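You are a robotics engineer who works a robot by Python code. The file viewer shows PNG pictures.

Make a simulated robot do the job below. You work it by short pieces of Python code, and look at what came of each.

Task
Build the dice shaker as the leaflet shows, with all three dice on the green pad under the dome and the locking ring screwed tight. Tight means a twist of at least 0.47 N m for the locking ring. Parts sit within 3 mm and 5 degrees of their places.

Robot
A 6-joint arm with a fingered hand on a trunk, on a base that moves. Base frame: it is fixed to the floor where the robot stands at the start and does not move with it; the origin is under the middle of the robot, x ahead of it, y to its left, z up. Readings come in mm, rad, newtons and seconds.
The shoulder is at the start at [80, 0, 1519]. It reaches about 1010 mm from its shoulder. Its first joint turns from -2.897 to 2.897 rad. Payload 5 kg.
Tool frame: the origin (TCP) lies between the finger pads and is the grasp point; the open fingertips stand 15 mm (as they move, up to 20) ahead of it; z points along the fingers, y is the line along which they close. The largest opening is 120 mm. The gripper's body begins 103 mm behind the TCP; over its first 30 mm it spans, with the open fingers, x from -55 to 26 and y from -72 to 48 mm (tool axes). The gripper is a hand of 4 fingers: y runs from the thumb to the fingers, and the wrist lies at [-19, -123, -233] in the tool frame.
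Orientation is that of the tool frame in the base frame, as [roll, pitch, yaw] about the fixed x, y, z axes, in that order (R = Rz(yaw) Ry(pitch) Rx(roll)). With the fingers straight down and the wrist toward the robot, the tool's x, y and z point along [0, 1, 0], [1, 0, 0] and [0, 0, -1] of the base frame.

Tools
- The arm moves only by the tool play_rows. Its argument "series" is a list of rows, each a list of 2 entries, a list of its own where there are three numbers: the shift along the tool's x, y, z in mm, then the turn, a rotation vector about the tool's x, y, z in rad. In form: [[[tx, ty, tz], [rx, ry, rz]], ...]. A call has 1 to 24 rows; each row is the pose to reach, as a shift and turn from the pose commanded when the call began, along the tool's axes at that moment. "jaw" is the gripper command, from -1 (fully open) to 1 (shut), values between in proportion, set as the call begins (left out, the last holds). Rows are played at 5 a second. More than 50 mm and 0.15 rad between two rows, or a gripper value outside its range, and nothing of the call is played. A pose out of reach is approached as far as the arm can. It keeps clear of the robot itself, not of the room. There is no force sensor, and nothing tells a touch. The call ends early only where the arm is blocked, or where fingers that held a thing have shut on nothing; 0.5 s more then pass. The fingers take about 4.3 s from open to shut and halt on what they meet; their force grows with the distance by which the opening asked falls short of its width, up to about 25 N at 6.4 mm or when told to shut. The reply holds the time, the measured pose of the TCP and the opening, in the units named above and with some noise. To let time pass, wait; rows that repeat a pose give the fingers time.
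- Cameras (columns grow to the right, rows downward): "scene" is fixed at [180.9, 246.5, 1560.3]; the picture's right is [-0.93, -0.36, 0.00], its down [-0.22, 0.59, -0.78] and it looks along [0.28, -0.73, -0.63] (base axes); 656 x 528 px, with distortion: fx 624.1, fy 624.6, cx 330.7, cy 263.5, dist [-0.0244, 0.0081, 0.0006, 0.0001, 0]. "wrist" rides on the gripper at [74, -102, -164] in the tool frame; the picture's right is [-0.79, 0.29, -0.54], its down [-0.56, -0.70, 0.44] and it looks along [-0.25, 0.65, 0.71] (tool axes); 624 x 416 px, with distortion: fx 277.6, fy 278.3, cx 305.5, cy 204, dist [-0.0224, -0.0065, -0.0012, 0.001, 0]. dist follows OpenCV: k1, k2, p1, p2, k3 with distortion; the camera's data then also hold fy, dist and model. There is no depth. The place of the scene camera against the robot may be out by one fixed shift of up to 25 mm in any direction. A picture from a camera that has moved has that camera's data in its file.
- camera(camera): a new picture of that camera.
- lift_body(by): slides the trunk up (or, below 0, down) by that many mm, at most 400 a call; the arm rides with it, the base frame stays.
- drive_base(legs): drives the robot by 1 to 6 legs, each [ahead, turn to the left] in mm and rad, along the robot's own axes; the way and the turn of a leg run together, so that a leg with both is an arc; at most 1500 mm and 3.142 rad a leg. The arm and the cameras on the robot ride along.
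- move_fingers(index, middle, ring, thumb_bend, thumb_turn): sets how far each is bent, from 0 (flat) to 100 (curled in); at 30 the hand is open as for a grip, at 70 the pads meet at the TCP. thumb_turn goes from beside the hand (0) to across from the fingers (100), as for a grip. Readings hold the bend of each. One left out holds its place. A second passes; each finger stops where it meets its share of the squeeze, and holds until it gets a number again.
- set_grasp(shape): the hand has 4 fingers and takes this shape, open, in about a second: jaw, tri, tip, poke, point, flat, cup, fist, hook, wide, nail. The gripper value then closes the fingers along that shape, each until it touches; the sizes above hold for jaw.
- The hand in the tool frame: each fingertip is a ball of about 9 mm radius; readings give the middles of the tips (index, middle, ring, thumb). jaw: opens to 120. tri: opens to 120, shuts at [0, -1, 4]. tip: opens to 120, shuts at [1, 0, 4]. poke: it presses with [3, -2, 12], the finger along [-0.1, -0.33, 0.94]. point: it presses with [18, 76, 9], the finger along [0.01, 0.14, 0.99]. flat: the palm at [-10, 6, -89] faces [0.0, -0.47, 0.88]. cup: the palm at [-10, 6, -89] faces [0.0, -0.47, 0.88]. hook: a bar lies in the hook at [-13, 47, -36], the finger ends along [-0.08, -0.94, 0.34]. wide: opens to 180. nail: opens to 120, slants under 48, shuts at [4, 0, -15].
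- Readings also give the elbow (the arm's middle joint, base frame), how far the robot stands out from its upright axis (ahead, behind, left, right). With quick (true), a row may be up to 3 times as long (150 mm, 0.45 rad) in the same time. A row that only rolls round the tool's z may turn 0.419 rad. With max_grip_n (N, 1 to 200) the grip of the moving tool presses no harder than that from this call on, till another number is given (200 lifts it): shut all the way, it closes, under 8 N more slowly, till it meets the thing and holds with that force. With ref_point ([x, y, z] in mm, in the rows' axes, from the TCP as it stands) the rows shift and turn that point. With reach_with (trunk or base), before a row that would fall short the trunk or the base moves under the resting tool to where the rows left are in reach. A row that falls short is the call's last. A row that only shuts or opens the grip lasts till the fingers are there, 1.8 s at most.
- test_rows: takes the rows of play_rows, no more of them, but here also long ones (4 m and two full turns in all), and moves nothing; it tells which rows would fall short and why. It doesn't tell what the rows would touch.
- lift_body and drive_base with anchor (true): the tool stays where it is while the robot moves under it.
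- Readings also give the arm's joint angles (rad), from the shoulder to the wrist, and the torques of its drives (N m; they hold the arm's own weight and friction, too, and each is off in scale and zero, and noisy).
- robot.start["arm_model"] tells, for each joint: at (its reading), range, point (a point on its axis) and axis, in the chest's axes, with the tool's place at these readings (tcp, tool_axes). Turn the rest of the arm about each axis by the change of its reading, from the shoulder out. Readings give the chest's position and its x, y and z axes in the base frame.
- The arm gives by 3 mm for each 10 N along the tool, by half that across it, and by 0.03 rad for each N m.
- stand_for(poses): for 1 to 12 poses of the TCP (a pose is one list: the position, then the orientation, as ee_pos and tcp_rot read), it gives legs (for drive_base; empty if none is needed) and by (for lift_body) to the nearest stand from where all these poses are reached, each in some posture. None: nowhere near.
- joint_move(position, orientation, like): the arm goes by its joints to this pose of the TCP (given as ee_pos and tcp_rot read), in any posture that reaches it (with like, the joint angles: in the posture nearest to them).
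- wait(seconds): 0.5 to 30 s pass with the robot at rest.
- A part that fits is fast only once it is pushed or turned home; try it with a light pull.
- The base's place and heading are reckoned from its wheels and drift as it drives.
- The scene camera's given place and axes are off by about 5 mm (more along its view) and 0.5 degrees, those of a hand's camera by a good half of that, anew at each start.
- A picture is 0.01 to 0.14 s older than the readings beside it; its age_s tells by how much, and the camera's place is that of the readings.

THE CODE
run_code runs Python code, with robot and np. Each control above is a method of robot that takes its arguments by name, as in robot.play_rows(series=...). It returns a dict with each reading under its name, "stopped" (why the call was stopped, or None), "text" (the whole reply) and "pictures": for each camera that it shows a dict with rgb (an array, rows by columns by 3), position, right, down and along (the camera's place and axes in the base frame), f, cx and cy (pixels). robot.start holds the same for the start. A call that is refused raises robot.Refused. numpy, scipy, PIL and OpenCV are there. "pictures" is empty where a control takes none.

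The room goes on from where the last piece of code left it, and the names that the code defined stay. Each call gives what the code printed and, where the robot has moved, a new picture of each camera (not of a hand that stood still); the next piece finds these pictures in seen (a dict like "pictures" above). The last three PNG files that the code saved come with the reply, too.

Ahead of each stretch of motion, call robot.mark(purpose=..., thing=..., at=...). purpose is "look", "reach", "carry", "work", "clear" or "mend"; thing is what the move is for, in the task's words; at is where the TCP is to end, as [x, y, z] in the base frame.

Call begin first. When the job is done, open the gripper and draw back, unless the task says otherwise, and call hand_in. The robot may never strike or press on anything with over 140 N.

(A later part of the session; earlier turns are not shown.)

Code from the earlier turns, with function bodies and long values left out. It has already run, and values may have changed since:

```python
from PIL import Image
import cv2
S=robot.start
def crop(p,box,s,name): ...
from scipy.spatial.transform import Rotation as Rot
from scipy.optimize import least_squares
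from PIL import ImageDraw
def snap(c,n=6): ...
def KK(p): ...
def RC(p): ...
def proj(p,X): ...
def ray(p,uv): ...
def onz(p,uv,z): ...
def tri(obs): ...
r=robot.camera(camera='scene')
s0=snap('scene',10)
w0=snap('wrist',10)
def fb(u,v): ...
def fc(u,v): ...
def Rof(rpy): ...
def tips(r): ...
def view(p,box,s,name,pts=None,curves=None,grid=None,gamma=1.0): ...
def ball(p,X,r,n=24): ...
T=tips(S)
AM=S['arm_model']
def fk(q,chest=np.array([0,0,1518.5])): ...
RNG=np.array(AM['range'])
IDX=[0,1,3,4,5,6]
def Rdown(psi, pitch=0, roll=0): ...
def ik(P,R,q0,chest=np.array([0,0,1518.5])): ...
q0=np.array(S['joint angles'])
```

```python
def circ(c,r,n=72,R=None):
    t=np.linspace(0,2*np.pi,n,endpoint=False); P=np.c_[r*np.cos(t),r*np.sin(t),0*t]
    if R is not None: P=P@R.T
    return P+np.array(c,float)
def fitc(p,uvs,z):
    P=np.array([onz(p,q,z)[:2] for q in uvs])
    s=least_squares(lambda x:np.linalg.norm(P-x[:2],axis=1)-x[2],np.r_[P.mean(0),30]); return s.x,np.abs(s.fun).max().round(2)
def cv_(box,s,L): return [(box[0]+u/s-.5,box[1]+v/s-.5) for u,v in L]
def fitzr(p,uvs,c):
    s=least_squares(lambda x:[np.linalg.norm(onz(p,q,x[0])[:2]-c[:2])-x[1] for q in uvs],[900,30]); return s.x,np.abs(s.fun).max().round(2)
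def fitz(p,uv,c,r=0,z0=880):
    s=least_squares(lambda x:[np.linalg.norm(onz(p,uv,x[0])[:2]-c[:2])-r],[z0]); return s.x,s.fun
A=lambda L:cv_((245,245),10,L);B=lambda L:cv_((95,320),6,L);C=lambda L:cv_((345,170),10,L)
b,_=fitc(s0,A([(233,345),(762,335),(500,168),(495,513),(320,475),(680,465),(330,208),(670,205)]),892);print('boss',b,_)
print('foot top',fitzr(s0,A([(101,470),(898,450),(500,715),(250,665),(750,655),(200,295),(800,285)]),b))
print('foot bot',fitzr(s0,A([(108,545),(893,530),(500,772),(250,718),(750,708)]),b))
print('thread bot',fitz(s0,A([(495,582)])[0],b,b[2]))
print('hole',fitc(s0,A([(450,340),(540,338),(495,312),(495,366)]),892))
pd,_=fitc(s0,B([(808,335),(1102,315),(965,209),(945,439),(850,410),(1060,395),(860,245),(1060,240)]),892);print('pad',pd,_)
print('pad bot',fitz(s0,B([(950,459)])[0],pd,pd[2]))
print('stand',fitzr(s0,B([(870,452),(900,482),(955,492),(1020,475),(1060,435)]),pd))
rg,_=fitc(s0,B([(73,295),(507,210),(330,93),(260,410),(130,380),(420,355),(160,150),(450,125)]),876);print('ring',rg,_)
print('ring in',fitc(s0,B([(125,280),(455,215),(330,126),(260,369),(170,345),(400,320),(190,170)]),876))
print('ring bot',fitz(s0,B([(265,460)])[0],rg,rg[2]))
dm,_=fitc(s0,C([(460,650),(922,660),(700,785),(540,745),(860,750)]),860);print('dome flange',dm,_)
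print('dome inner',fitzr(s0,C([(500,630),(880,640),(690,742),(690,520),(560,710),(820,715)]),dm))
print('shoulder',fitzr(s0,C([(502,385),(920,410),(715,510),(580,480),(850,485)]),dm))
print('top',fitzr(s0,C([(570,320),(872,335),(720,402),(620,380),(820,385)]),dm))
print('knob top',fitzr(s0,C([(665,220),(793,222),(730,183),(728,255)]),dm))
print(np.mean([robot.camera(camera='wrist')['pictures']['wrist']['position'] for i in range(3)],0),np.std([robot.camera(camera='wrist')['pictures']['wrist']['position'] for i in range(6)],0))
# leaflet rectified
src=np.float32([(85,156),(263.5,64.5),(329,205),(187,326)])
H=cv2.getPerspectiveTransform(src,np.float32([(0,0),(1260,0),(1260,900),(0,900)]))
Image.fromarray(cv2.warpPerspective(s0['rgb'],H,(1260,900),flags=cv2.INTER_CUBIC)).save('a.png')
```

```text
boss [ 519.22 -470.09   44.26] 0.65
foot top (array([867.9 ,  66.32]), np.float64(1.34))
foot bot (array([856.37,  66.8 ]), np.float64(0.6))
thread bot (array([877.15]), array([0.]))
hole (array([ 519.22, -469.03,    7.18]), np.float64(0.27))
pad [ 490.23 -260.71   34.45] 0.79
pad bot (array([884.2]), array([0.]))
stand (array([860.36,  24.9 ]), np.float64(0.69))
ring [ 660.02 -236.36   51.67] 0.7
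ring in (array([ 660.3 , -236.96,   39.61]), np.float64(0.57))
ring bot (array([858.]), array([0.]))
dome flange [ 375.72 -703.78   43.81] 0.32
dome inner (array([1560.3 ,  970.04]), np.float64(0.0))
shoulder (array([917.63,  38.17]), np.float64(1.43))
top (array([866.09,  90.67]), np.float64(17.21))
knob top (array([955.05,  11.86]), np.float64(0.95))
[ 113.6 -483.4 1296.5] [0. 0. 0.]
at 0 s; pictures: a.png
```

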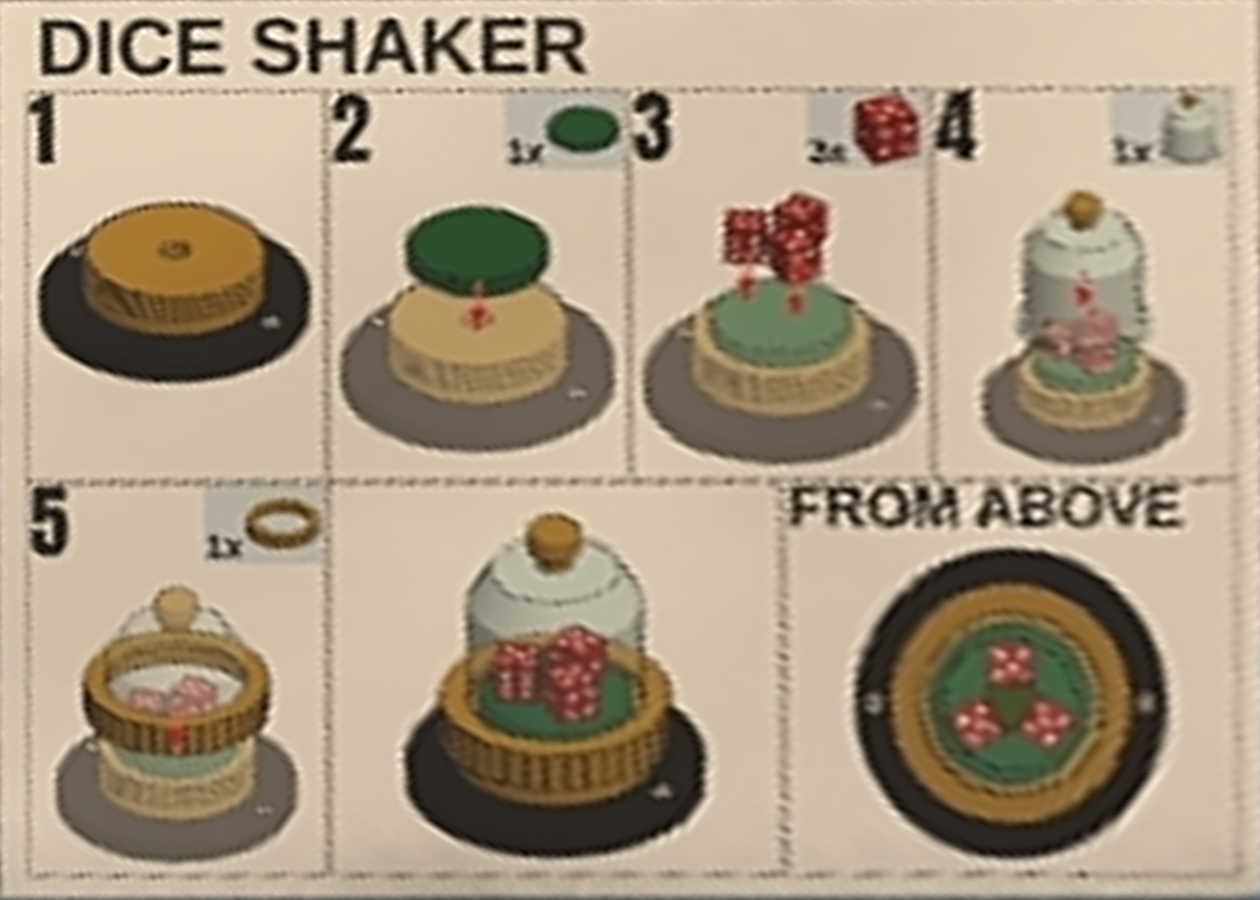

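```python
qm=np.array([0.8,0.4,0,1.4,0.2,-1.4,-0.4])
for dz in (0,-120,-170,-220):
    print('trunk',dz)
    ch=np.array([0,0,1518.5+dz])
    for n,P,psis in [('pad hi',(480,-257,1132+dz),(0,-20)),('pad',(480,-257,890),(0,)),('base',(510,-465,900),(45,15,-100,-130)),('base hi',(510,-465,1030),(0,-40)),('ring',(648,-231,870),(0,)),('die1',(466,-170,950),(20,)),('die3',(510,-812,870),(18,-72)),('dome',(370,-707,950),(0,-40))]:
        for psi in psis:
            q,e=ik(np.array(P,float),Rdown(psi),qm,ch)
            print('  ',n,psi,q,round(e,1),'elbow',fk(q,ch)[2][3].round())
```

```text
trunk 0
   pad hi 0 [ 0.78  0.25  0.    2.17  0.47 -1.9  -0.51] 0.0 elbow [ 178.  -98. 1134.]
   pad hi -20 [ 0.7   0.2   0.    2.26  0.22 -1.83 -0.23] 0.0 elbow [ 170.  -75. 1127.]
   pad 0 [ 0.78  0.03  0.    1.69  0.46 -1.26 -0.83] 0.0 elbow [ 115.  -35. 1113.]
   base 45 [ 1.01  0.95  0.    0.21  0.64 -1.34 -2.  ] 16.3 elbow [ 269. -298. 1313.]
   base 15 [ 1.02  0.64  0.    0.81  0.64 -1.3  -1.41] 0.0 elbow [ 223. -232. 1214.]
   base -100 [ 0.67  0.45  0.    1.14 -0.58 -1.29  1.16] 0.0 elbow [ 245. -130. 1168.]
   base -130 [ 0.63  0.66  0.    0.77 -0.65 -1.5   1.71] 0.0 elbow [ 306. -164. 1220.]
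   base hi 0 [ 1.01  0.53  0.    1.37  0.53 -1.53 -0.92] 0.0 elbow [ 208. -203. 1188.]
   base hi -40 [ 0.89  0.39  0.    1.61  0.12 -1.37 -0.18] 0.0 elbow [ 199. -148. 1157.]
   ring 0 [ 0.51  0.34  0.    1.22  0.36 -1.   -0.62] 0.0 elbow [ 230.  -84. 1147.]
   die1 20 [ 0.69 -0.03  0.    1.93  0.55 -1.54 -0.96] 0.0 elbow [ 100.  -17. 1110.]
   die3 18 [ 1.19  1.01  0.    0.21  0.7  -0.88 -1.81] 211.0 elbow [ 216. -339. 1334.]
   die3 -72 [ 1.08  0.96  0.    0.21 -0.27 -0.39  0.39] 134.4 elbow [ 246. -313. 1315.]
   dome 0 [ 1.34  1.04  0.    0.21  0.69 -1.07 -1.6 ] 52.4 elbow [ 166. -360. 1346.]
   dome -40 [ 1.29  0.93  0.    0.38  0.48 -0.81 -0.84] 0.0 elbow [ 176. -336. 1307.]
trunk -120
   pad hi 0 [ 0.78  0.25  0.    2.17  0.47 -1.9  -0.51] 0.0 elbow [ 178.  -98. 1014.]
   pad hi -20 [ 0.7   0.2   0.    2.26  0.22 -1.83 -0.23] 0.0 elbow [ 170.  -75. 1007.]
   pad 0 [ 0.78  0.09  0.    1.98  0.44 -1.57 -0.67] 0.0 elbow [132. -52. 996.]
   base 45 [ 1.01  0.83  0.    0.79  0.64 -1.75 -1.72] 0.0 elbow [ 255. -277. 1154.]
   base 15 [ 1.02  0.61  0.    1.2   0.62 -1.6  -1.2 ] 0.0 elbow [ 219. -227. 1088.]
   base -100 [ 0.67  0.47  0.    1.45 -0.56 -1.58  0.97] 0.0 elbow [ 251. -135. 1053.]
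   base -130 [ 0.63  0.63  0.    1.17 -0.66 -1.8   1.48] 0.0 elbow [ 299. -159. 1092.]
   base hi 0 [ 1.01  0.64  0.    1.55  0.55 -1.78 -0.78] 0.0 elbow [ 227. -232. 1096.]
   base hi -40 [ 0.89  0.52  0.    1.78  0.12 -1.66 -0.14] 0.0 elbow [ 228. -184. 1065.]
   ring 0 [ 0.51  0.35  0.    1.55  0.31 -1.33 -0.5 ] 0.0 elbow [ 234.  -87. 1030.]
   die1 20 [ 0.69  0.09  0.    2.17  0.57 -1.85 -0.77] 0.0 elbow [137. -47. 996.]
   die3 18 [ 1.2   1.13  0.    0.21  0.67 -1.02 -1.72] 172.0 elbow [ 220. -359. 1261.]
   die3 -72 [ 1.08  1.09  0.    0.21 -0.2  -0.55  0.31] 85.7 elbow [ 258. -334. 1244.]
   dome 0 [ 1.34  1.19  0.    0.21  0.65 -1.26 -1.5 ] 19.3 elbow [ 169. -382. 1284.]
   dome -40 [ 1.29  0.84  0.    0.93  0.37 -1.23 -0.62] 0.0 elbow [ 170. -315. 1154.]
trunk -170
   pad hi 0 [ 0.78  0.25  0.    2.17  0.47 -1.9  -0.51] 0.0 elbow [178. -98. 964.]
   pad hi -20 [ 0.7   0.2   0.    2.26  0.22 -1.83 -0.23] 0.0 elbow [170. -75. 957.]
   pad 0 [ 0.78  0.14  0.    2.07  0.44 -1.71 -0.61] 0.0 elbow [148. -68. 951.]
   base 45 [ 1.01  0.84  0.    0.93  0.66 -1.86 -1.63] 0.0 elbow [ 255. -277. 1105.]
   base 15 [ 1.02  0.64  0.    1.3   0.62 -1.7  -1.12] 0.0 elbow [ 223. -234. 1045.]
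   base -100 [ 0.67  0.51  0.    1.54 -0.56 -1.69  0.91] 0.0 elbow [ 261. -143. 1011.]
   base -130 [ 0.63  0.66  0.    1.28 -0.69 -1.9   1.4 ] 0.0 elbow [ 306. -164. 1049.]
   base hi 0 [ 1.01  0.71  0.    1.59  0.56 -1.87 -0.72] 0.0 elbow [ 238. -249. 1065.]
   base hi -40 [ 0.89  0.6   0.    1.82  0.12 -1.78 -0.13] 0.0 elbow [ 244. -203. 1034.]
   ring 0 [ 0.51  0.39  0.    1.65  0.3  -1.46 -0.46] 0.0 elbow [245. -93. 986.]
   die1 20 [ 0.69  0.17  0.    2.25  0.6  -1.98 -0.67] 0.0 elbow [162. -68. 954.]
   die3 18 [ 1.2   1.19  0.    0.21  0.66 -1.08 -1.69] 159.6 elbow [ 221. -366. 1233.]
   die3 -72 [ 1.08  1.15  0.    0.21 -0.18 -0.62  0.29] 70.0 elbow [ 262. -342. 1218.]
   dome 0 [ 1.34  1.26  0.    0.21  0.64 -1.33 -1.46] 9.8 elbow [ 170. -389. 1259.]
   dome -40 [ 1.29  0.86  0.    1.03  0.35 -1.35 -0.58] 0.0 elbow [ 172. -321. 1113.]
trunk -220
   pad hi 0 [ 0.78  0.25  0.    2.17  0.47 -1.9  -0.51] 0.0 elbow [178. -98. 914.]
   pad hi -20 [ 0.7   0.2   0.    2.26  0.22 -1.83 -0.23] 0.0 elbow [170. -75. 907.]
   pad 0 [ 0.78  0.22  0.    2.14  0.46 -1.84 -0.54] 0.0 elbow [168. -88. 909.]
   base 45 [ 1.01  0.86  0.    1.03  0.69 -1.96 -1.55] 0.0 elbow [ 258. -282. 1063.]
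   base 15 [ 1.02  0.68  0.    1.38  0.63 -1.8  -1.05] 0.0 elbow [ 230. -244. 1007.]
   base -100 [ 0.67  0.56  0.    1.61 -0.57 -1.79  0.84] 0.0 elbow [ 275. -153.  973.]
   base -130 [ 0.63  0.7   0.    1.35 -0.72 -1.99  1.32] 0.0 elbow [ 315. -171. 1011.]
   base hi 0 [ 1.01  0.79  0.    1.61  0.58 -1.95 -0.66] 0.0 elbow [ 249. -266. 1039.]
   base hi -40 [ 0.89  0.68  0.    1.84  0.12 -1.89 -0.12] 0.0 elbow [ 260. -224. 1008.]
   ring 0 [ 0.51  0.44  0.    1.73  0.3  -1.58 -0.42] 0.0 elbow [ 260. -101.  946.]
   die1 20 [ 0.7   0.21  0.    2.31  0.64 -2.01 -0.6 ] 23.5 elbow [174. -79. 909.]
   die3 18 [ 1.21  1.24  0.    0.21  0.65 -1.14 -1.65] 149.4 elbow [ 222. -372. 1205.]
   die3 -72 [ 1.08  1.21  0.    0.21 -0.16 -0.69  0.27] 57.3 elbow [ 265. -348. 1192.]
   dome 0 [ 1.34  1.32  0.    0.21  0.64 -1.4  -1.41] 2.7 elbow [ 171. -394. 1236.]
   dome -40 [ 1.29  0.9   0.    1.1   0.35 -1.45 -0.54] 0.0 elbow [ 174. -330. 1077.]
at 0 s; pictures: none, as the robot has not moved
```

```python
def pose(P,R): return [float(x) for x in P]+[float(x) for x in Rot.from_matrix(R).as_euler('xyz')]
L=[pose((485,-257,890),Rdown(0)),pose((515,-465,900),Rdown(18)),pose((515,-465,900),Rdown(-100)),pose((515,-465,1030),Rdown(0)),pose((653,-231,870),Rdown(0)),pose((466,-170,870),Rdown(0)),pose((510,-808,870),Rdown(-72)),pose((370,-700,950),Rdown(-40))]
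print(robot.stand_for(poses=L))
print(robot.stand_for(poses=L[6:7]))
print(robot.stand_for(poses=[pose((510,-808,870),Rdown(18))]))
for uv in [(421,478),(520,306)]: print(onz(s0,uv,0))
print(onz(w0,(66,244),0),onz(w0,(197,355),0))
for uv,z in [((90,453),860),((85,440),880),((20,367),960),((38,403),900)]: print(onz(s0,uv,z))
view(w0,(0,0,624,416),2,'a.png',gamma=0.5)
view(s0,(0,0,656,528),2,'b.png',gamma=0.7)
```

```text
{'stopped': None, 'text': 'legs: [[0.0, -1.571], [300.0, 0.0], [0.0, 1.571]]\nby: -100.0', 'legs': [[0.0, -1.571], [300.0, 0.0], [0.0, 1.571]], 'by': -100.0, 'pictures': {}}
{'stopped': None, 'text': 'legs: [[0.0, -1.25], [237.2, 0.0], [0.0, 1.25]]\nby: -200.0', 'legs': [[0.0, -1.25], [237.2, 0.0], [0.0, 1.25]], 'by': -200.0, 'pictures': {}}
{'stopped': None, 'text': 'legs: [[0.0, -1.374], [382.4, 0.0], [0.0, 1.374]]\nby: -200.0', 'legs': [[0.0, -1.374], [382.4, 0.0], [0.0, 1.374]], 'by': -200.0, 'pictures': {}}
[ 294.11 -758.23    0.  ]
[  131.49 -1576.47     0.  ]
[ 417.26 -109.56    0.  ] [ 283.28 -756.93    0.  ]
[643.57 -85.36 860.  ]
[648.75 -89.63 880.  ]
[ 742.2  -110.66  960.  ]
[ 730.56 -104.86  900.  ]
at 0 s; pictures: scene, wrist, a.png, b.png
```

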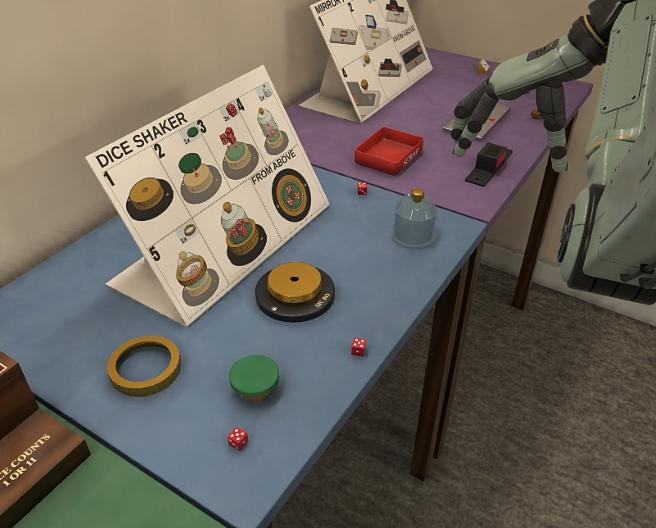

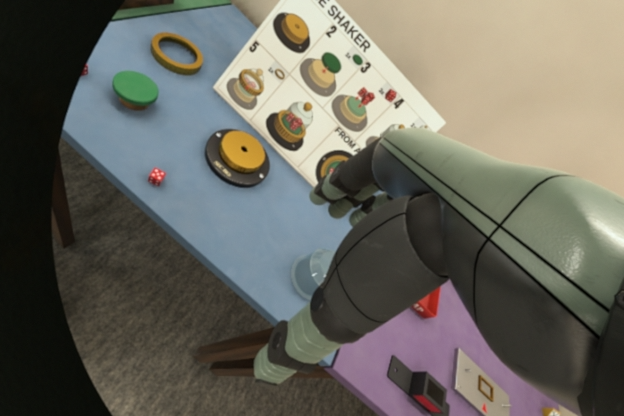

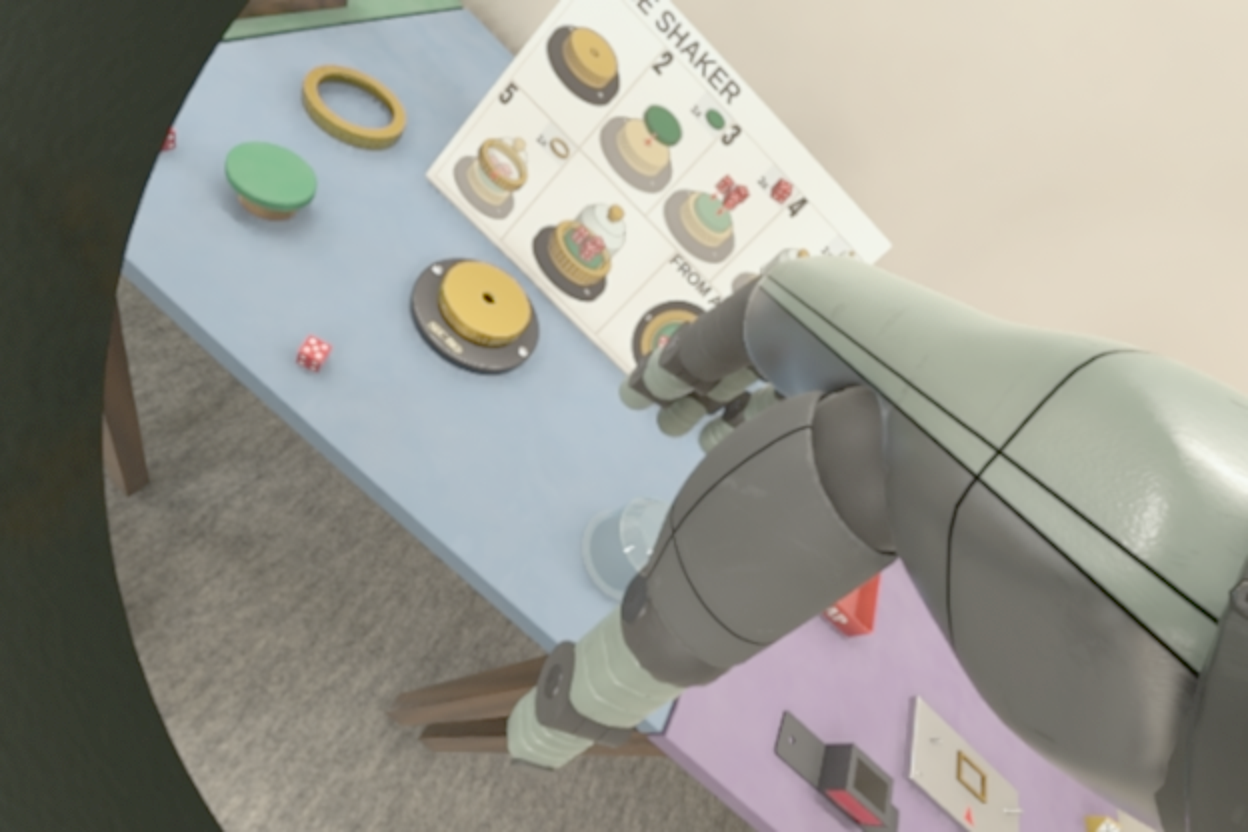

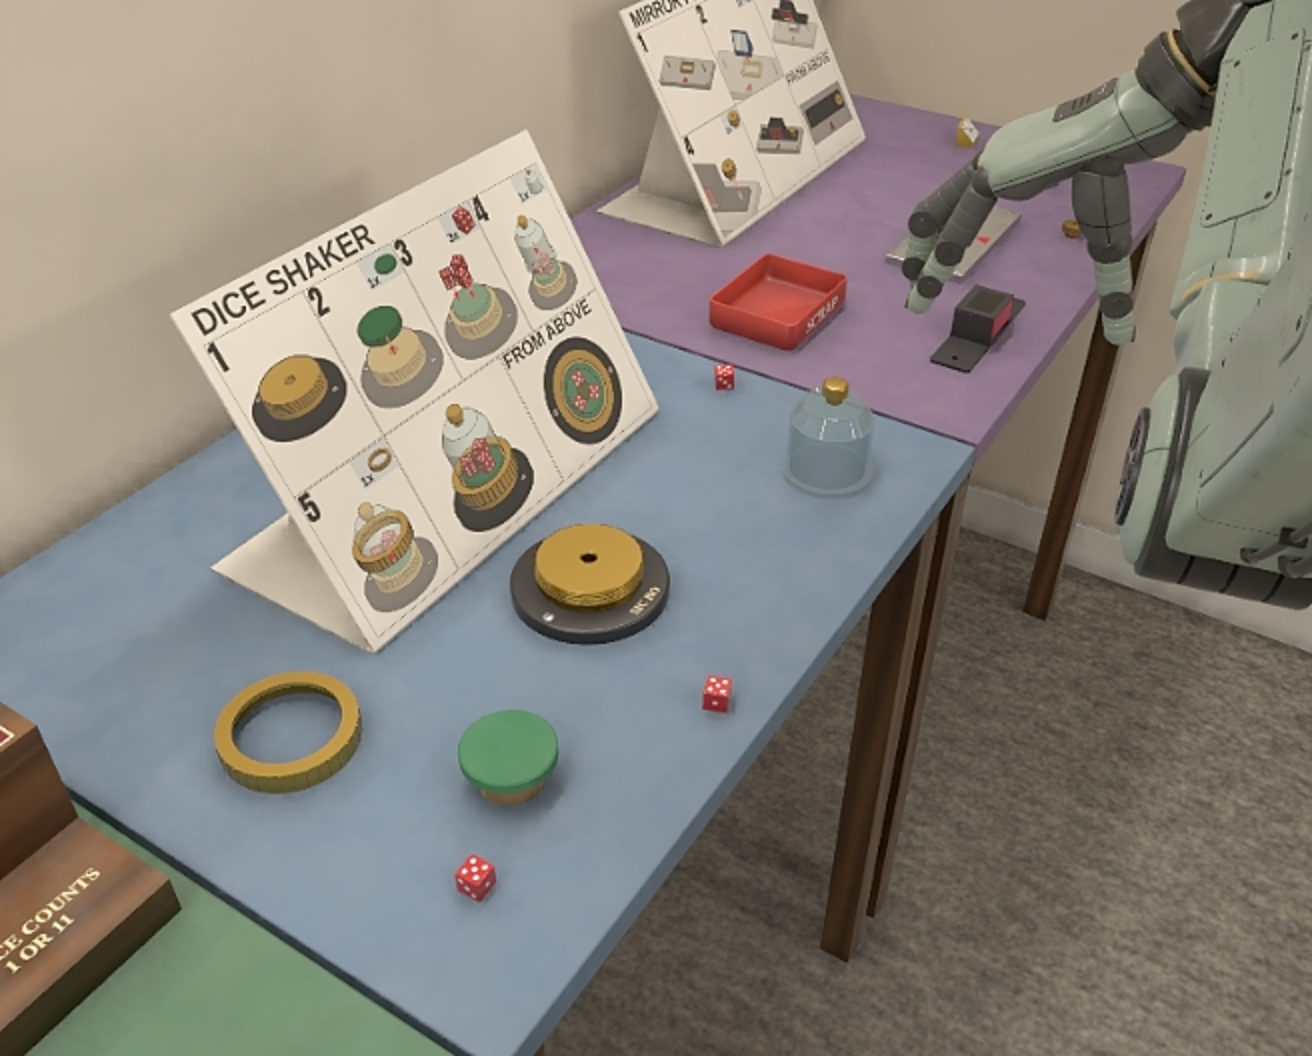

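```python
from scipy.spatial.transform import Slerp
Pc=np.array(S['ee_pos'],float); Rc=Rdown(0); LOG=[]
def rep(r):
    global last
    last=r; LOG.append({k:v for k,v in r.items() if k!='pictures'})
    dR=Rot.from_matrix(Rof(r['tcp_rot'])@Rc.T).as_rotvec()
    print('t',r['t'],'stop',r['stopped'],'pos',r['ee_pos'],'err',np.array(r['ee_pos'])-Pc,'rot err mrad',(dR*1000).round(1),'w',r['grip_width'])
    print('  tips',r['fingertips'],'bend',r['bend'])
    print('  q',r['joint angles'],'tau',r['joint torques'],'chest',r['chest position'],'out',r['stands out'])
def torows(poses):
    return [[[float(x) for x in Rc.T@(np.array(P,float)-Pc)],[float(x) for x in Rot.from_matrix(Rc.T@R).as_rotvec()]] for P,R in poses]
def play(poses,**kw):
    global Pc,Rc
    r=robot.play_rows(series=torows(poses),**kw)
    Pc=np.array(poses[-1][0],float);Rc=poses[-1][1].copy()
    rep(r)
    if r['stopped']: print(r['text'])
    return r
def path(vias,R=None,v=36,w=0.11,rr=(0,1),n=None,rad=40):
    if R is None: R=Rc
    W=[Pc.copy()]+[np.array(x,float) for x in vias]
    D=[W[0]]
    for i in range(1,len(W)-1):
        a=W[i-1]-W[i];b=W[i+1]-W[i];la=np.linalg.norm(a);lb=np.linalg.norm(b)
        A_=W[i]+a/la*min(rad,la*.5);B_=W[i]+b/lb*min(rad,lb*.5)
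        D+=[(1-t)**2*A_+2*t*(1-t)*W[i]+t*t*B_ for t in np.linspace(0,1,15)]
    D.append(W[-1]);D=np.array(D);s=np.r_[0,np.cumsum(np.linalg.norm(np.diff(D,axis=0),axis=1)+1e-9)]
    rv=Rot.from_matrix(Rc.T@R).as_rotvec()
    if n is None: n=int(min(24,max(1,np.ceil(s[-1]/v*1.25),np.ceil(np.linalg.norm(rv)/w/(rr[1]-rr[0])*1.25))))
    tt=np.linspace(0,1,401);sp=np.minimum(1,np.minimum(tt,1-tt)/.2+.05);u=np.r_[0,np.cumsum(sp[1:]+sp[:-1])];u/=u[-1]
    out=[]
    for k in range(1,n+1):
        f=np.interp(k/n,tt,u);g=np.clip((f-rr[0])/(rr[1]-rr[0]),0,1)
        out.append((np.array([np.interp(f*s[-1],s,D[:,j]) for j in range(3)]),Rc@Rot.from_rotvec(rv*g).as_matrix()))
    return out
def J(w): return float(np.clip(1-w/60.,-1,1))
def test(poses):
    print(robot.test_rows(series=torows(poses))['text'])
pp=path([(440,-310,1060),(483,-255,965)],Rdown(15),rad=90)
t=robot.test_rows(series=torows(pp)); print(len(pp),t)
```

```text
16 {'stopped': None, 'text': 'every row is in reach\nfingertips at the last pose, as now bent (base frame): [[546.0, -230.0, 960.0], [553.0, -251.0, 959.0], [558.0, -272.0, 964.0], [416.0, -273.0, 962.0]]', 'every row is in reach': '', 'fingertips at the last pose, as now bent (base frame)': [[546.0, -230.0, 960.0], [553.0, -251.0, 959.0], [558.0, -272.0, 964.0], [416.0, -273.0, 962.0]], 'pictures': {}}
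at 0 s; pictures: scene, wrist
```

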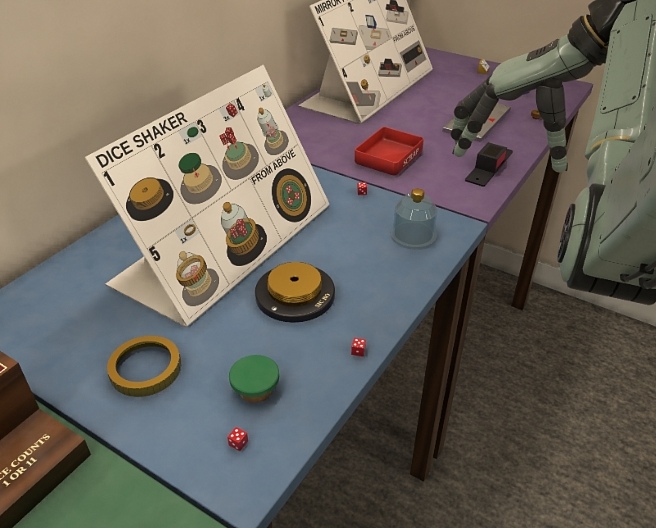

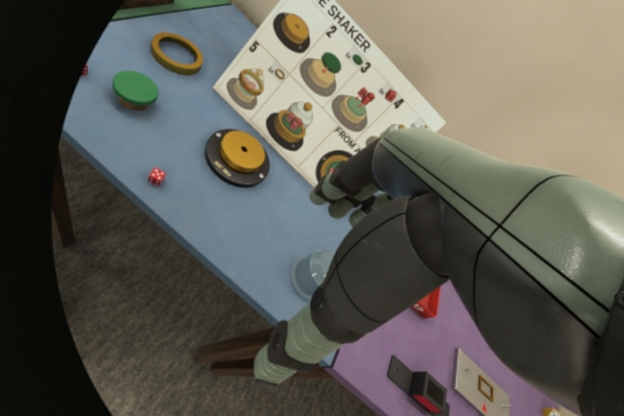

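```python
robot.mark(purpose='reach',thing='green pad',at=[483,-255,897])
rep(robot.set_grasp(shape='tri'))
r=play(pp,jaw=J(92))
s1=snap('scene');w1=snap('wrist');r1=r
print({k:v for k,v in w1.items() if k not in('rgb','f32')}, s1['position'])
T=tips(r)
view(s1,(130,150,430,470),3.6,'a.png',proj(s1,T),[ball(s1,t,9) for t in T])
view(w1,(0,0,624,416),2.2,'b.png',proj(w1,T),[ball(w1,t,9) for t in T])
```

```text
t 0.9 stop None pos [216.2, -554.9, 1132.6] err [-0.1  0.   0.1] rot err mrad [-1.  -0.6  0.2] w 118.3
  tips [[11.1, 67.9, 4.6], [-11.7, 69.2, 5.1], [-33.4, -7.9, -62.3], [0.1, -69.8, 2.3]] bend [31.0, 30.0, 94.0, 30.0, 97.0]
  q [1.548, 0.623, 0.0, 1.525, 0.728, -2.011, -1.182] tau [0.15, 26.12, -0.56, 7.16, 0.91, 0.59, 0.21] chest [-0.6, 0.6, 1518.5] out [307.0, 296.0, 338.0, 629.0]
t 4.5 stop None pos [482.7, -255.7, 963.4] err [-0.3 -0.7 -1.6] rot err mrad [-4.5  1.5 -3.6] w 91.1
  tips [[10.8, 55.0, 4.9], [-10.1, 54.8, 5.6], [-32.9, -8.0, -66.7], [0.5, -55.7, 3.2]] bend [39.0, 39.0, 95.0, 40.0, 99.0]
  q [0.81, 0.119, 0.0, 1.798, 0.552, -1.567, -0.97] tau [0.3, 16.2, -0.66, 9.02, 1.01, 0.9, 0.16] chest [-0.4, 0.8, 1518.5] out [574.0, 296.0, 338.0, 364.0]
{'position': array([ 365.8, -209.9, 1130.7]), 'right': array([ 0.48, -0.69,  0.54]), 'down': array([-0.54, -0.72, -0.44]), 'along': array([ 0.69, -0.08, -0.72]), 'f': 277.6, 'cx': 305.5, 'cy': 204.0, 'fy': 278.3, 'dist': array([-0.02, -0.01, -0.  ,  0.  ,  0.  ]), 'model': 'radial', 'age_s': 0.108} [ 180.9  246.5 1560.3]
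at 4 s; pictures: scene, wrist, a.png, b.png
```

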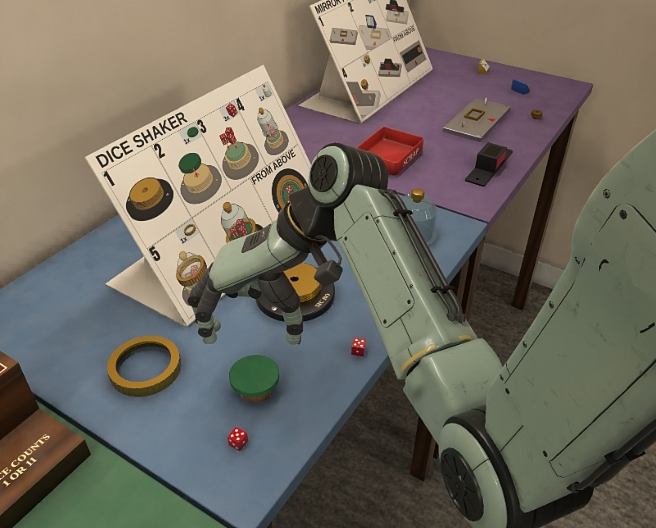

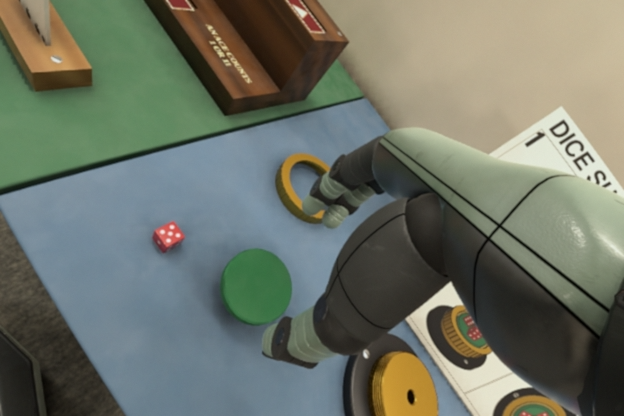

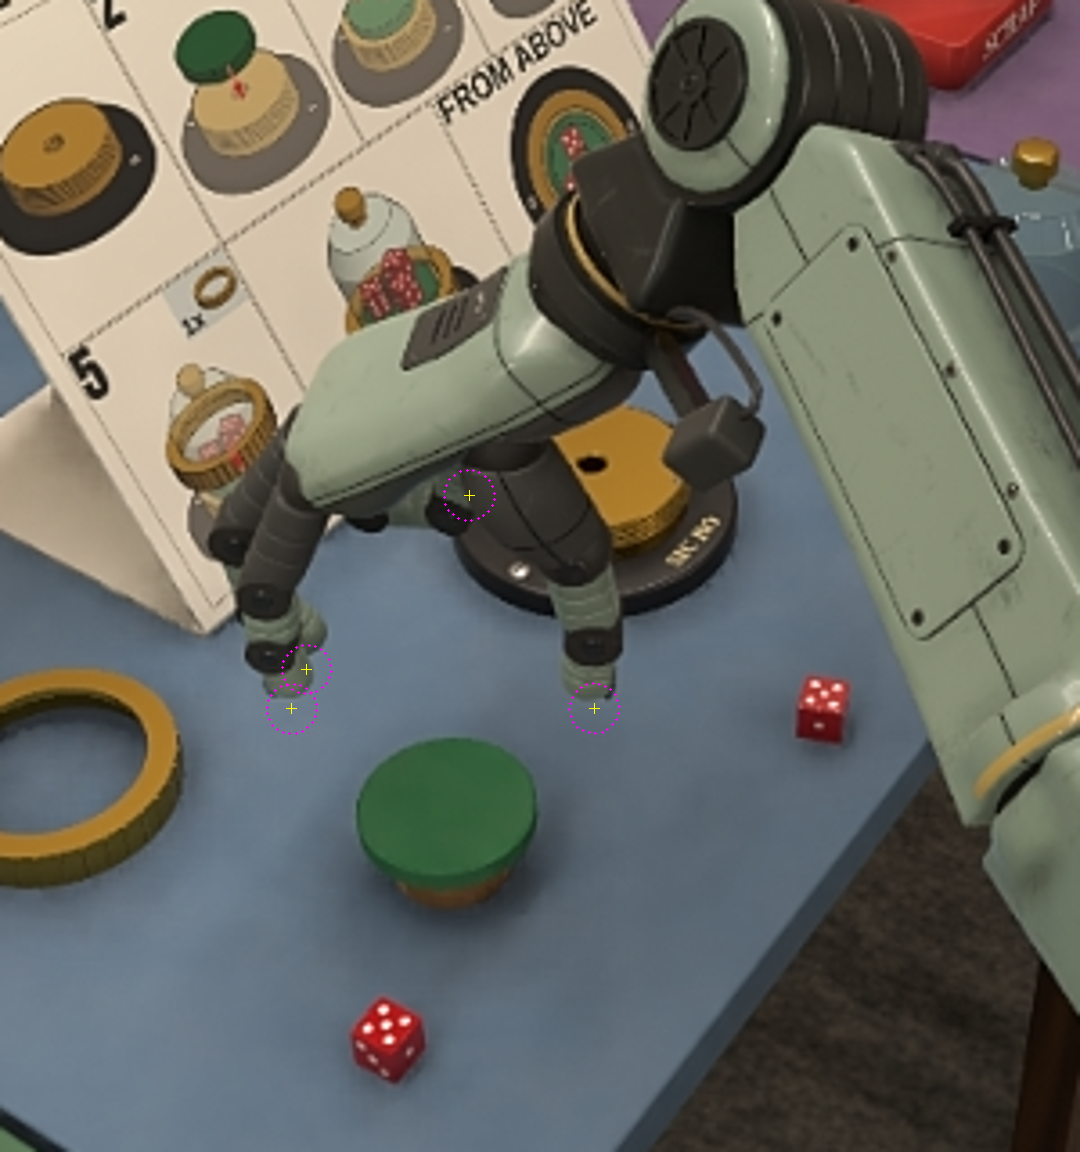

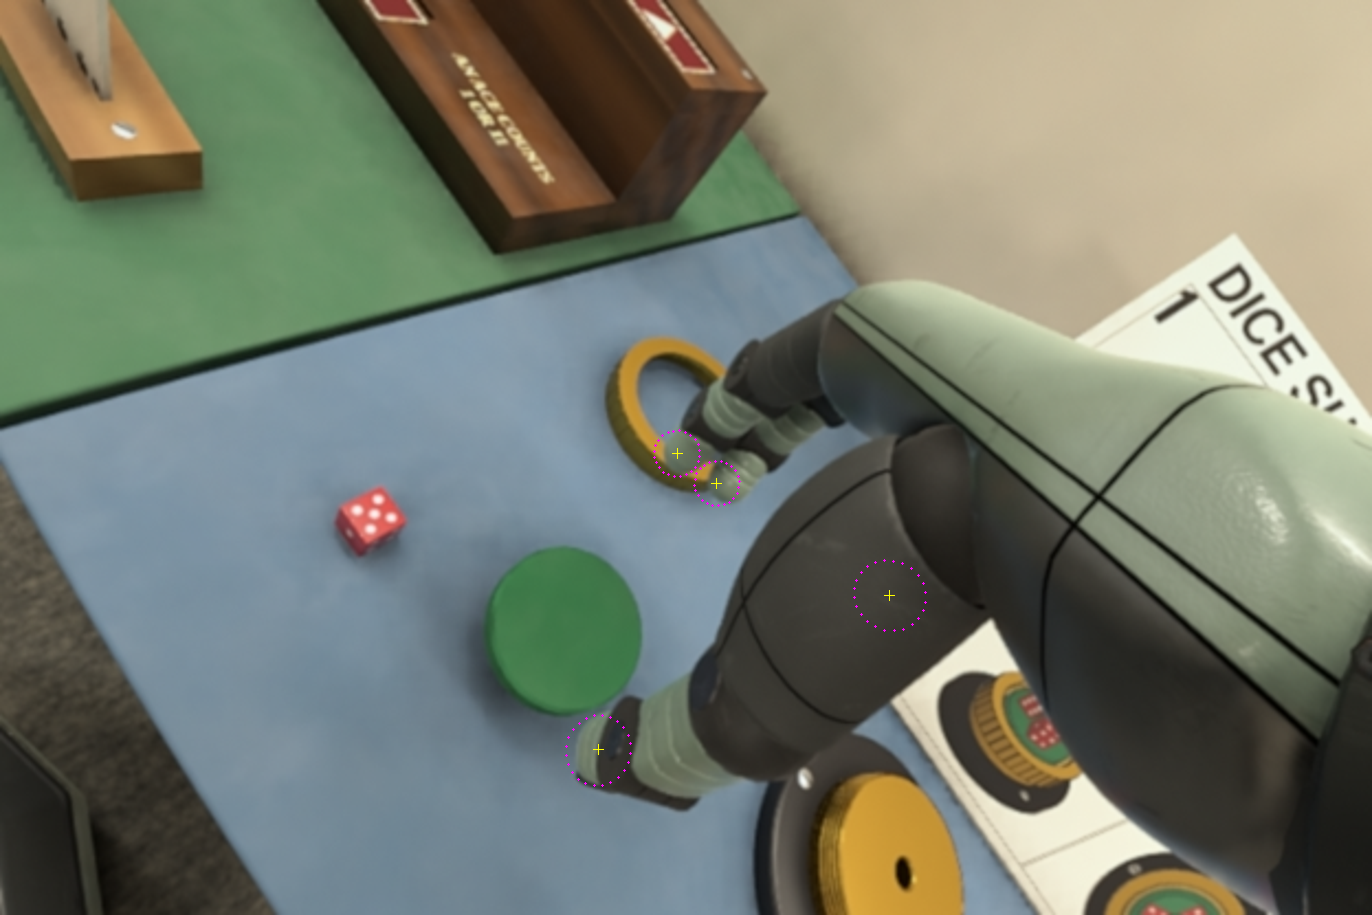

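```python
for w,r_ in ((w0,S),(w1,r1)):
    Rt=Rof(r_['tcp_rot']); print(Rt.T@(w['position']-r_['ee_pos']), (RC(w)@Rt).round(4).tolist())
print('hole',tri([(w0,fc(552,446)),(w1,(904/2.2-.5,873/2.2-.5))]))
print('screw',tri([(w0,fc(476,404)),(w1,(805/2.2-.5,778/2.2-.5))]))
print('pad',tri([(w0,fc(227,258)),(w1,(566/2.2-.5,630/2.2-.5))]))
view(w1,(140,200,310,340),7,'a.png')
view(w1,(330,290,470,416),8,'b.png')
view(w0,(100,20,290,200),6,'c.png')
for z in (100,200,300): print([onz(w1,uv,z) for uv in [(0,327),(38,361),(46,414)]])
```

```text
[  71.36 -102.59 -164.13] [[-0.79, 0.2876, -0.5415], [-0.5589, -0.7008, 0.4433], [-0.252, 0.6528, 0.7144]]
[  73.46 -101.76 -167.33] [[-0.792, 0.2861, -0.5394], [-0.5564, -0.7018, 0.4448], [-0.2513, 0.6524, 0.715]]
hole (array([ 514.42, -463.35,  886.98]), [0.2, 0.2])
screw (array([ 526.8 , -406.56,  864.49]), [0.5, 0.5])
pad (array([ 482.88, -254.2 ,  886.73]), [0.3, 0.3])
[array([287.69,  47.12, 100.  ]), array([291.29, -80.  , 100.  ]), array([ 228.6 , -191.33,  100.  ])]
[array([295.27,  22.18, 200.  ]), array([298.52, -92.61, 200.  ]), array([ 241.91, -193.13,  200.  ])]
[array([302.85,  -2.76, 300.  ]), array([ 305.75, -105.21,  300.  ]), array([ 255.23, -194.93,  300.  ])]
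at 4 s; pictures: a.png, b.png, c.png
```

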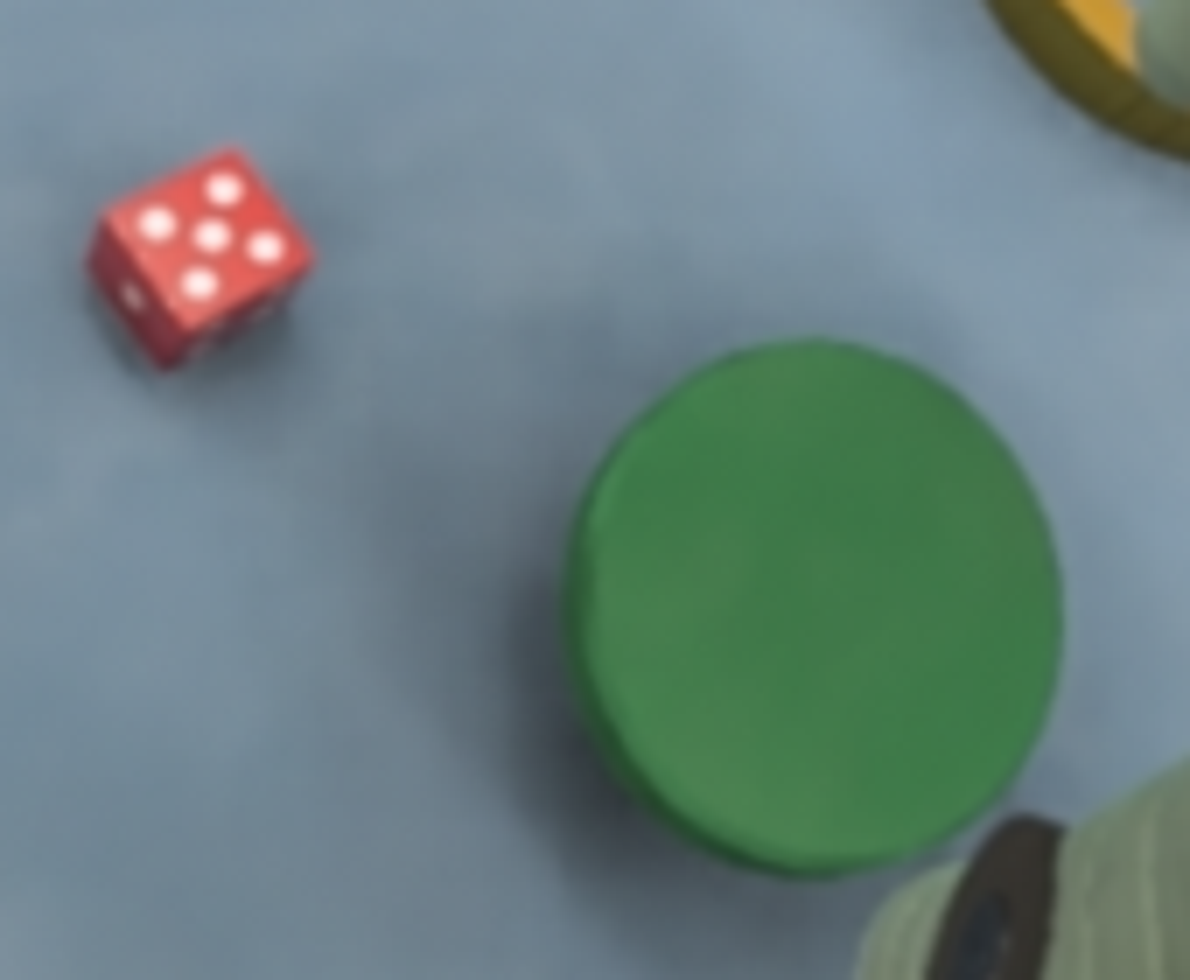

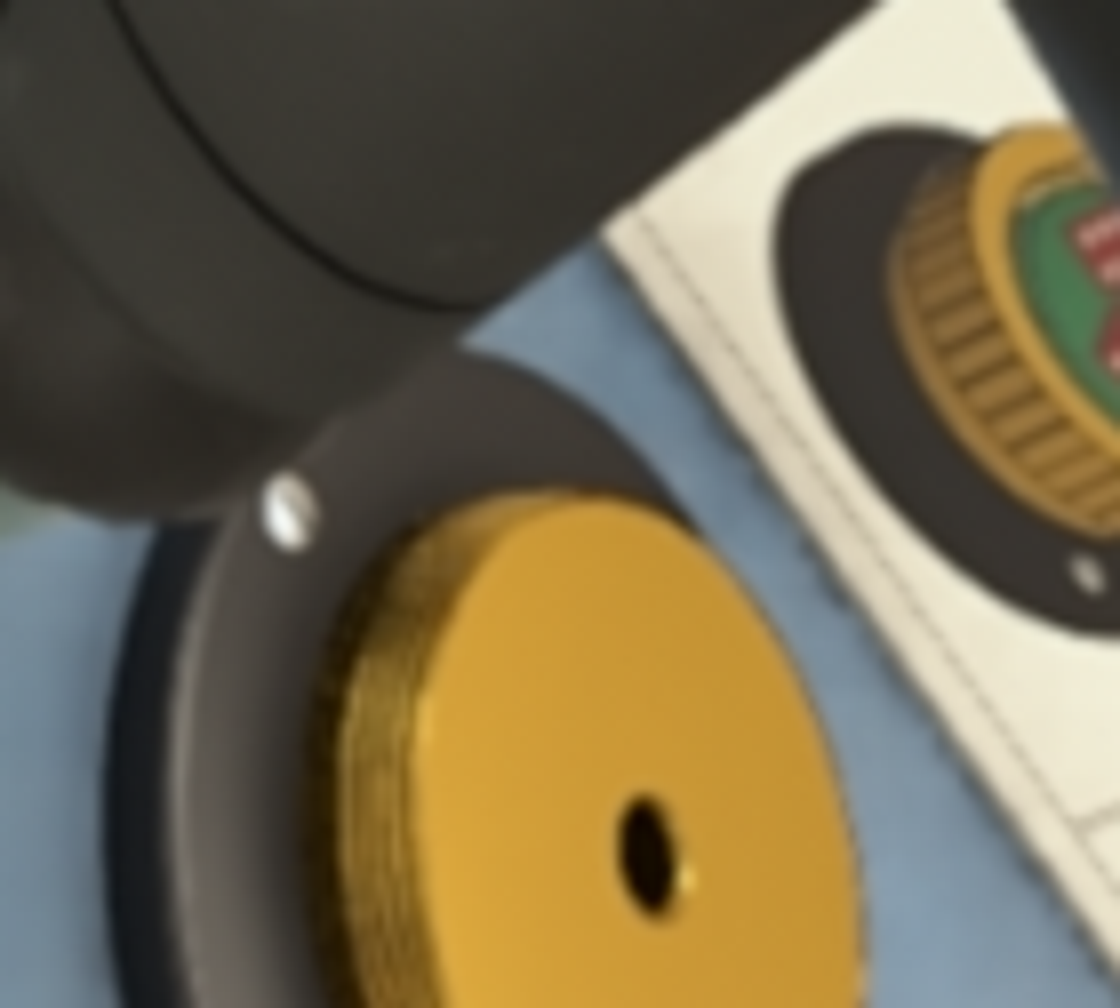

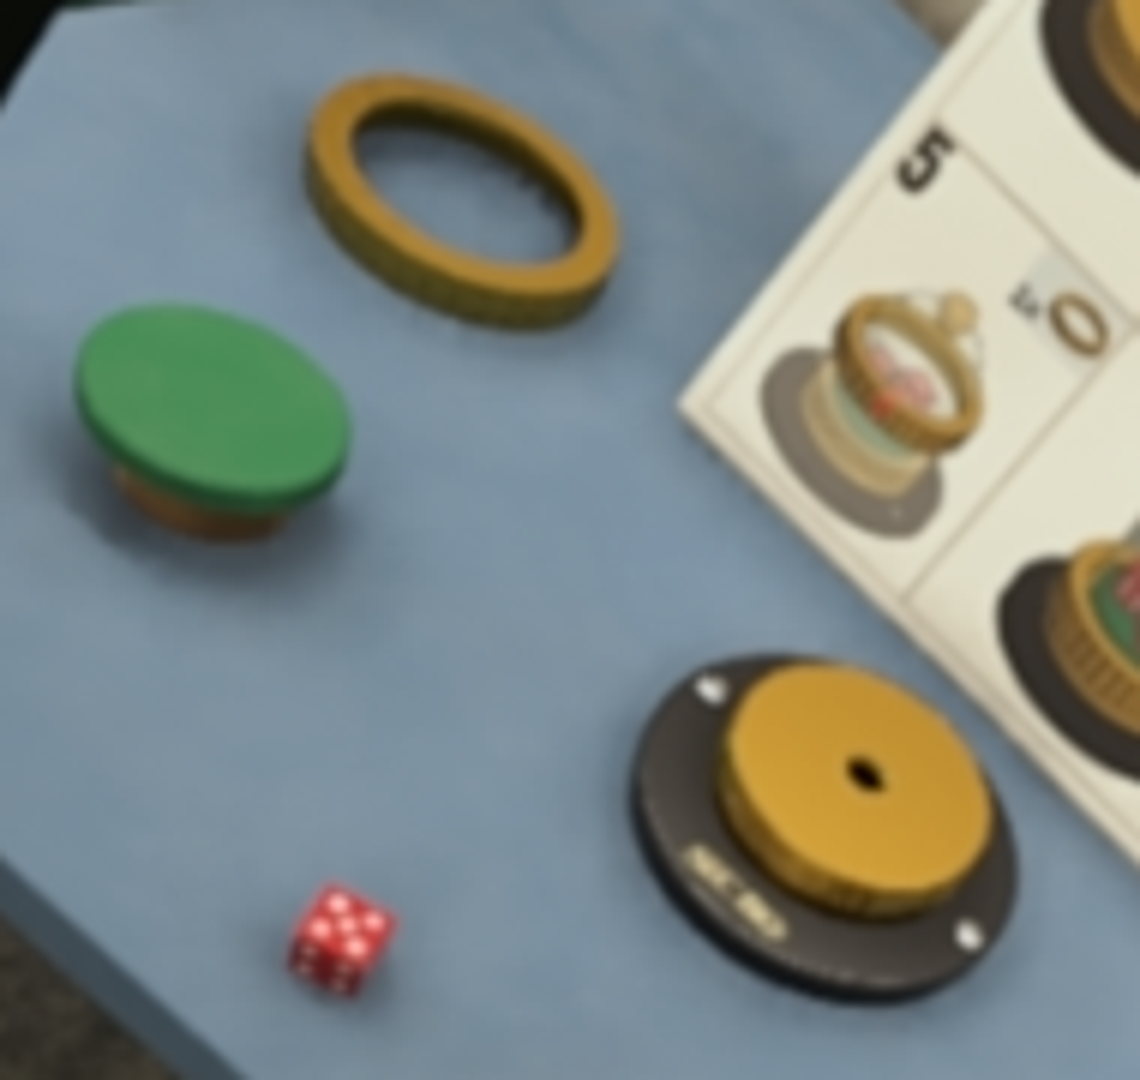

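```python
print({c:(p['position'],p['along'].round(4).tolist()) for c,p in r1['pictures'].items()})
for i in range(3):
    p=robot.camera(camera='wrist')['pictures']['wrist']; print(p['position'],p['along'].tolist(),p['right'].tolist())
Rt=Rof(S['tcp_rot']); MT=Rt.T@(w0['position']-S['ee_pos']); MR=RC(w0)@Rt
def tcp_cam(p):
    R=RC(p).T@MR; return p['position']-R@MT,R
P,R=tcp_cam(p); print(P,Rot.from_matrix(R@Rc.T).as_rotvec()*1000)
P,R,_,_=fk(r1['joint angles'],np.array(r1['chest position']));print(P,Rot.from_matrix(R@Rc.T).as_rotvec()*1000)
print(robot.test_rows(series=[[[0,0,0],[0,0,0]]])['text'], tips(r1))
```

```text
{}
[ 365.8 -209.9 1130.7] [0.6939, -0.0796, -0.7157] [0.4796, -0.6903, 0.5418]
[ 365.8 -209.9 1130.7] [0.6939, -0.0796, -0.7157] [0.4796, -0.6903, 0.5418]
[ 365.8 -209.9 1130.7] [0.6939, -0.0796, -0.7157] [0.4796, -0.6903, 0.5418]
[ 482.78 -253.23  966.4 ] [-1.9   2.08 -5.5 ]
[ 482.59 -253.78  964.54] [-4.11  0.76 -5.1 ]
every row is in reach
fingertips at the last pose, as now bent (base frame): [[533.0, -231.0, 959.0], [538.0, -252.0, 959.0], [483.0, -289.0, 1030.0], [428.0, -270.0, 961.0]] [[ 533.11 -231.24  958.31]
 [ 538.25 -251.5   957.7 ]
 [ 483.47 -289.25 1030.25]
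 [ 428.71 -269.45  960.34]]
at 4 s; pictures: scene, wrist
```

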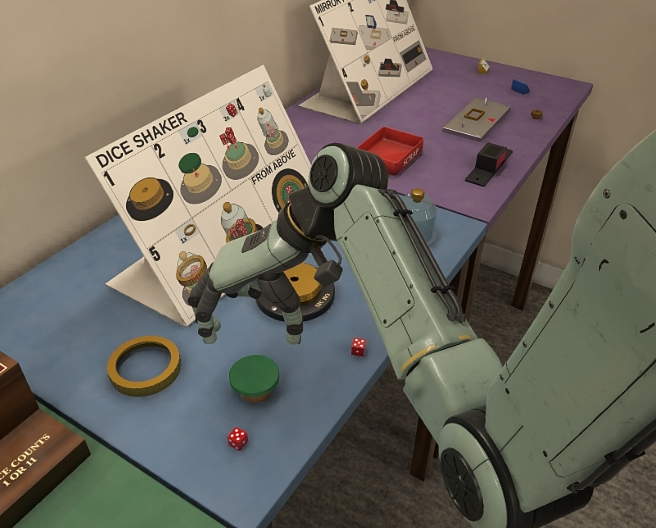

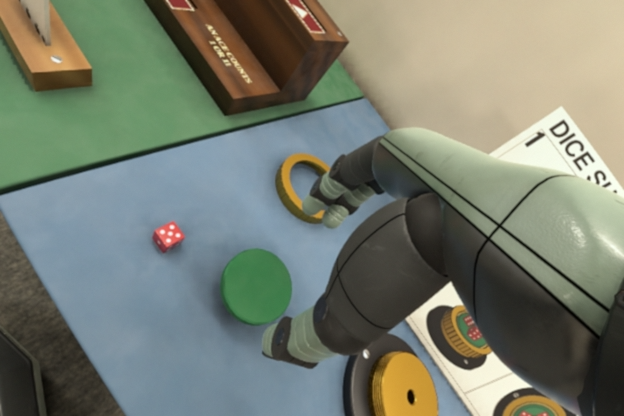

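```python
def sheet(items,name,cols=3):
    ims=[]
    for it in items:
        p,box,s=it[:3]; kw=it[3] if len(it)>3 else {}
        view(p,box,s,'/tmp/_t.jpg',**kw); ims.append(Image.open('/tmp/_t.jpg').copy())
    W=max(i.width for i in ims);Hh=max(i.height for i in ims);rows=(len(ims)+cols-1)//cols
    o=Image.new('RGB',(W*cols,Hh*rows))
    for k,i in enumerate(ims): o.paste(i,((k%cols)*W,(k//cols)*Hh))
    o.save(name)
g=dict(gamma=.7)
sheet([(s0,(445,125,485,165),12,g),(s0,(540,140,580,180),12,g),(s1,(190,310,230,350),12,g),(s1,(275,310,315,350),12,g)],'a.png',2)
sheet([(w0,(300,175,380,235),8,g),(w0,(240,335,320,395),8,g),(w1,(290,175,370,235),8,g),(w1,(250,310,330,370),8,g)],'b.png',2)
sheet([(w1,(500,95,624,190),5),(s0,(75,120,199,215),5),(w1,(200,20,375,130),3.5),(s0,(0,340,124,500),3)],'c.png',2)
```

```text
at 4 s; pictures: a.png, b.png, c.png
```

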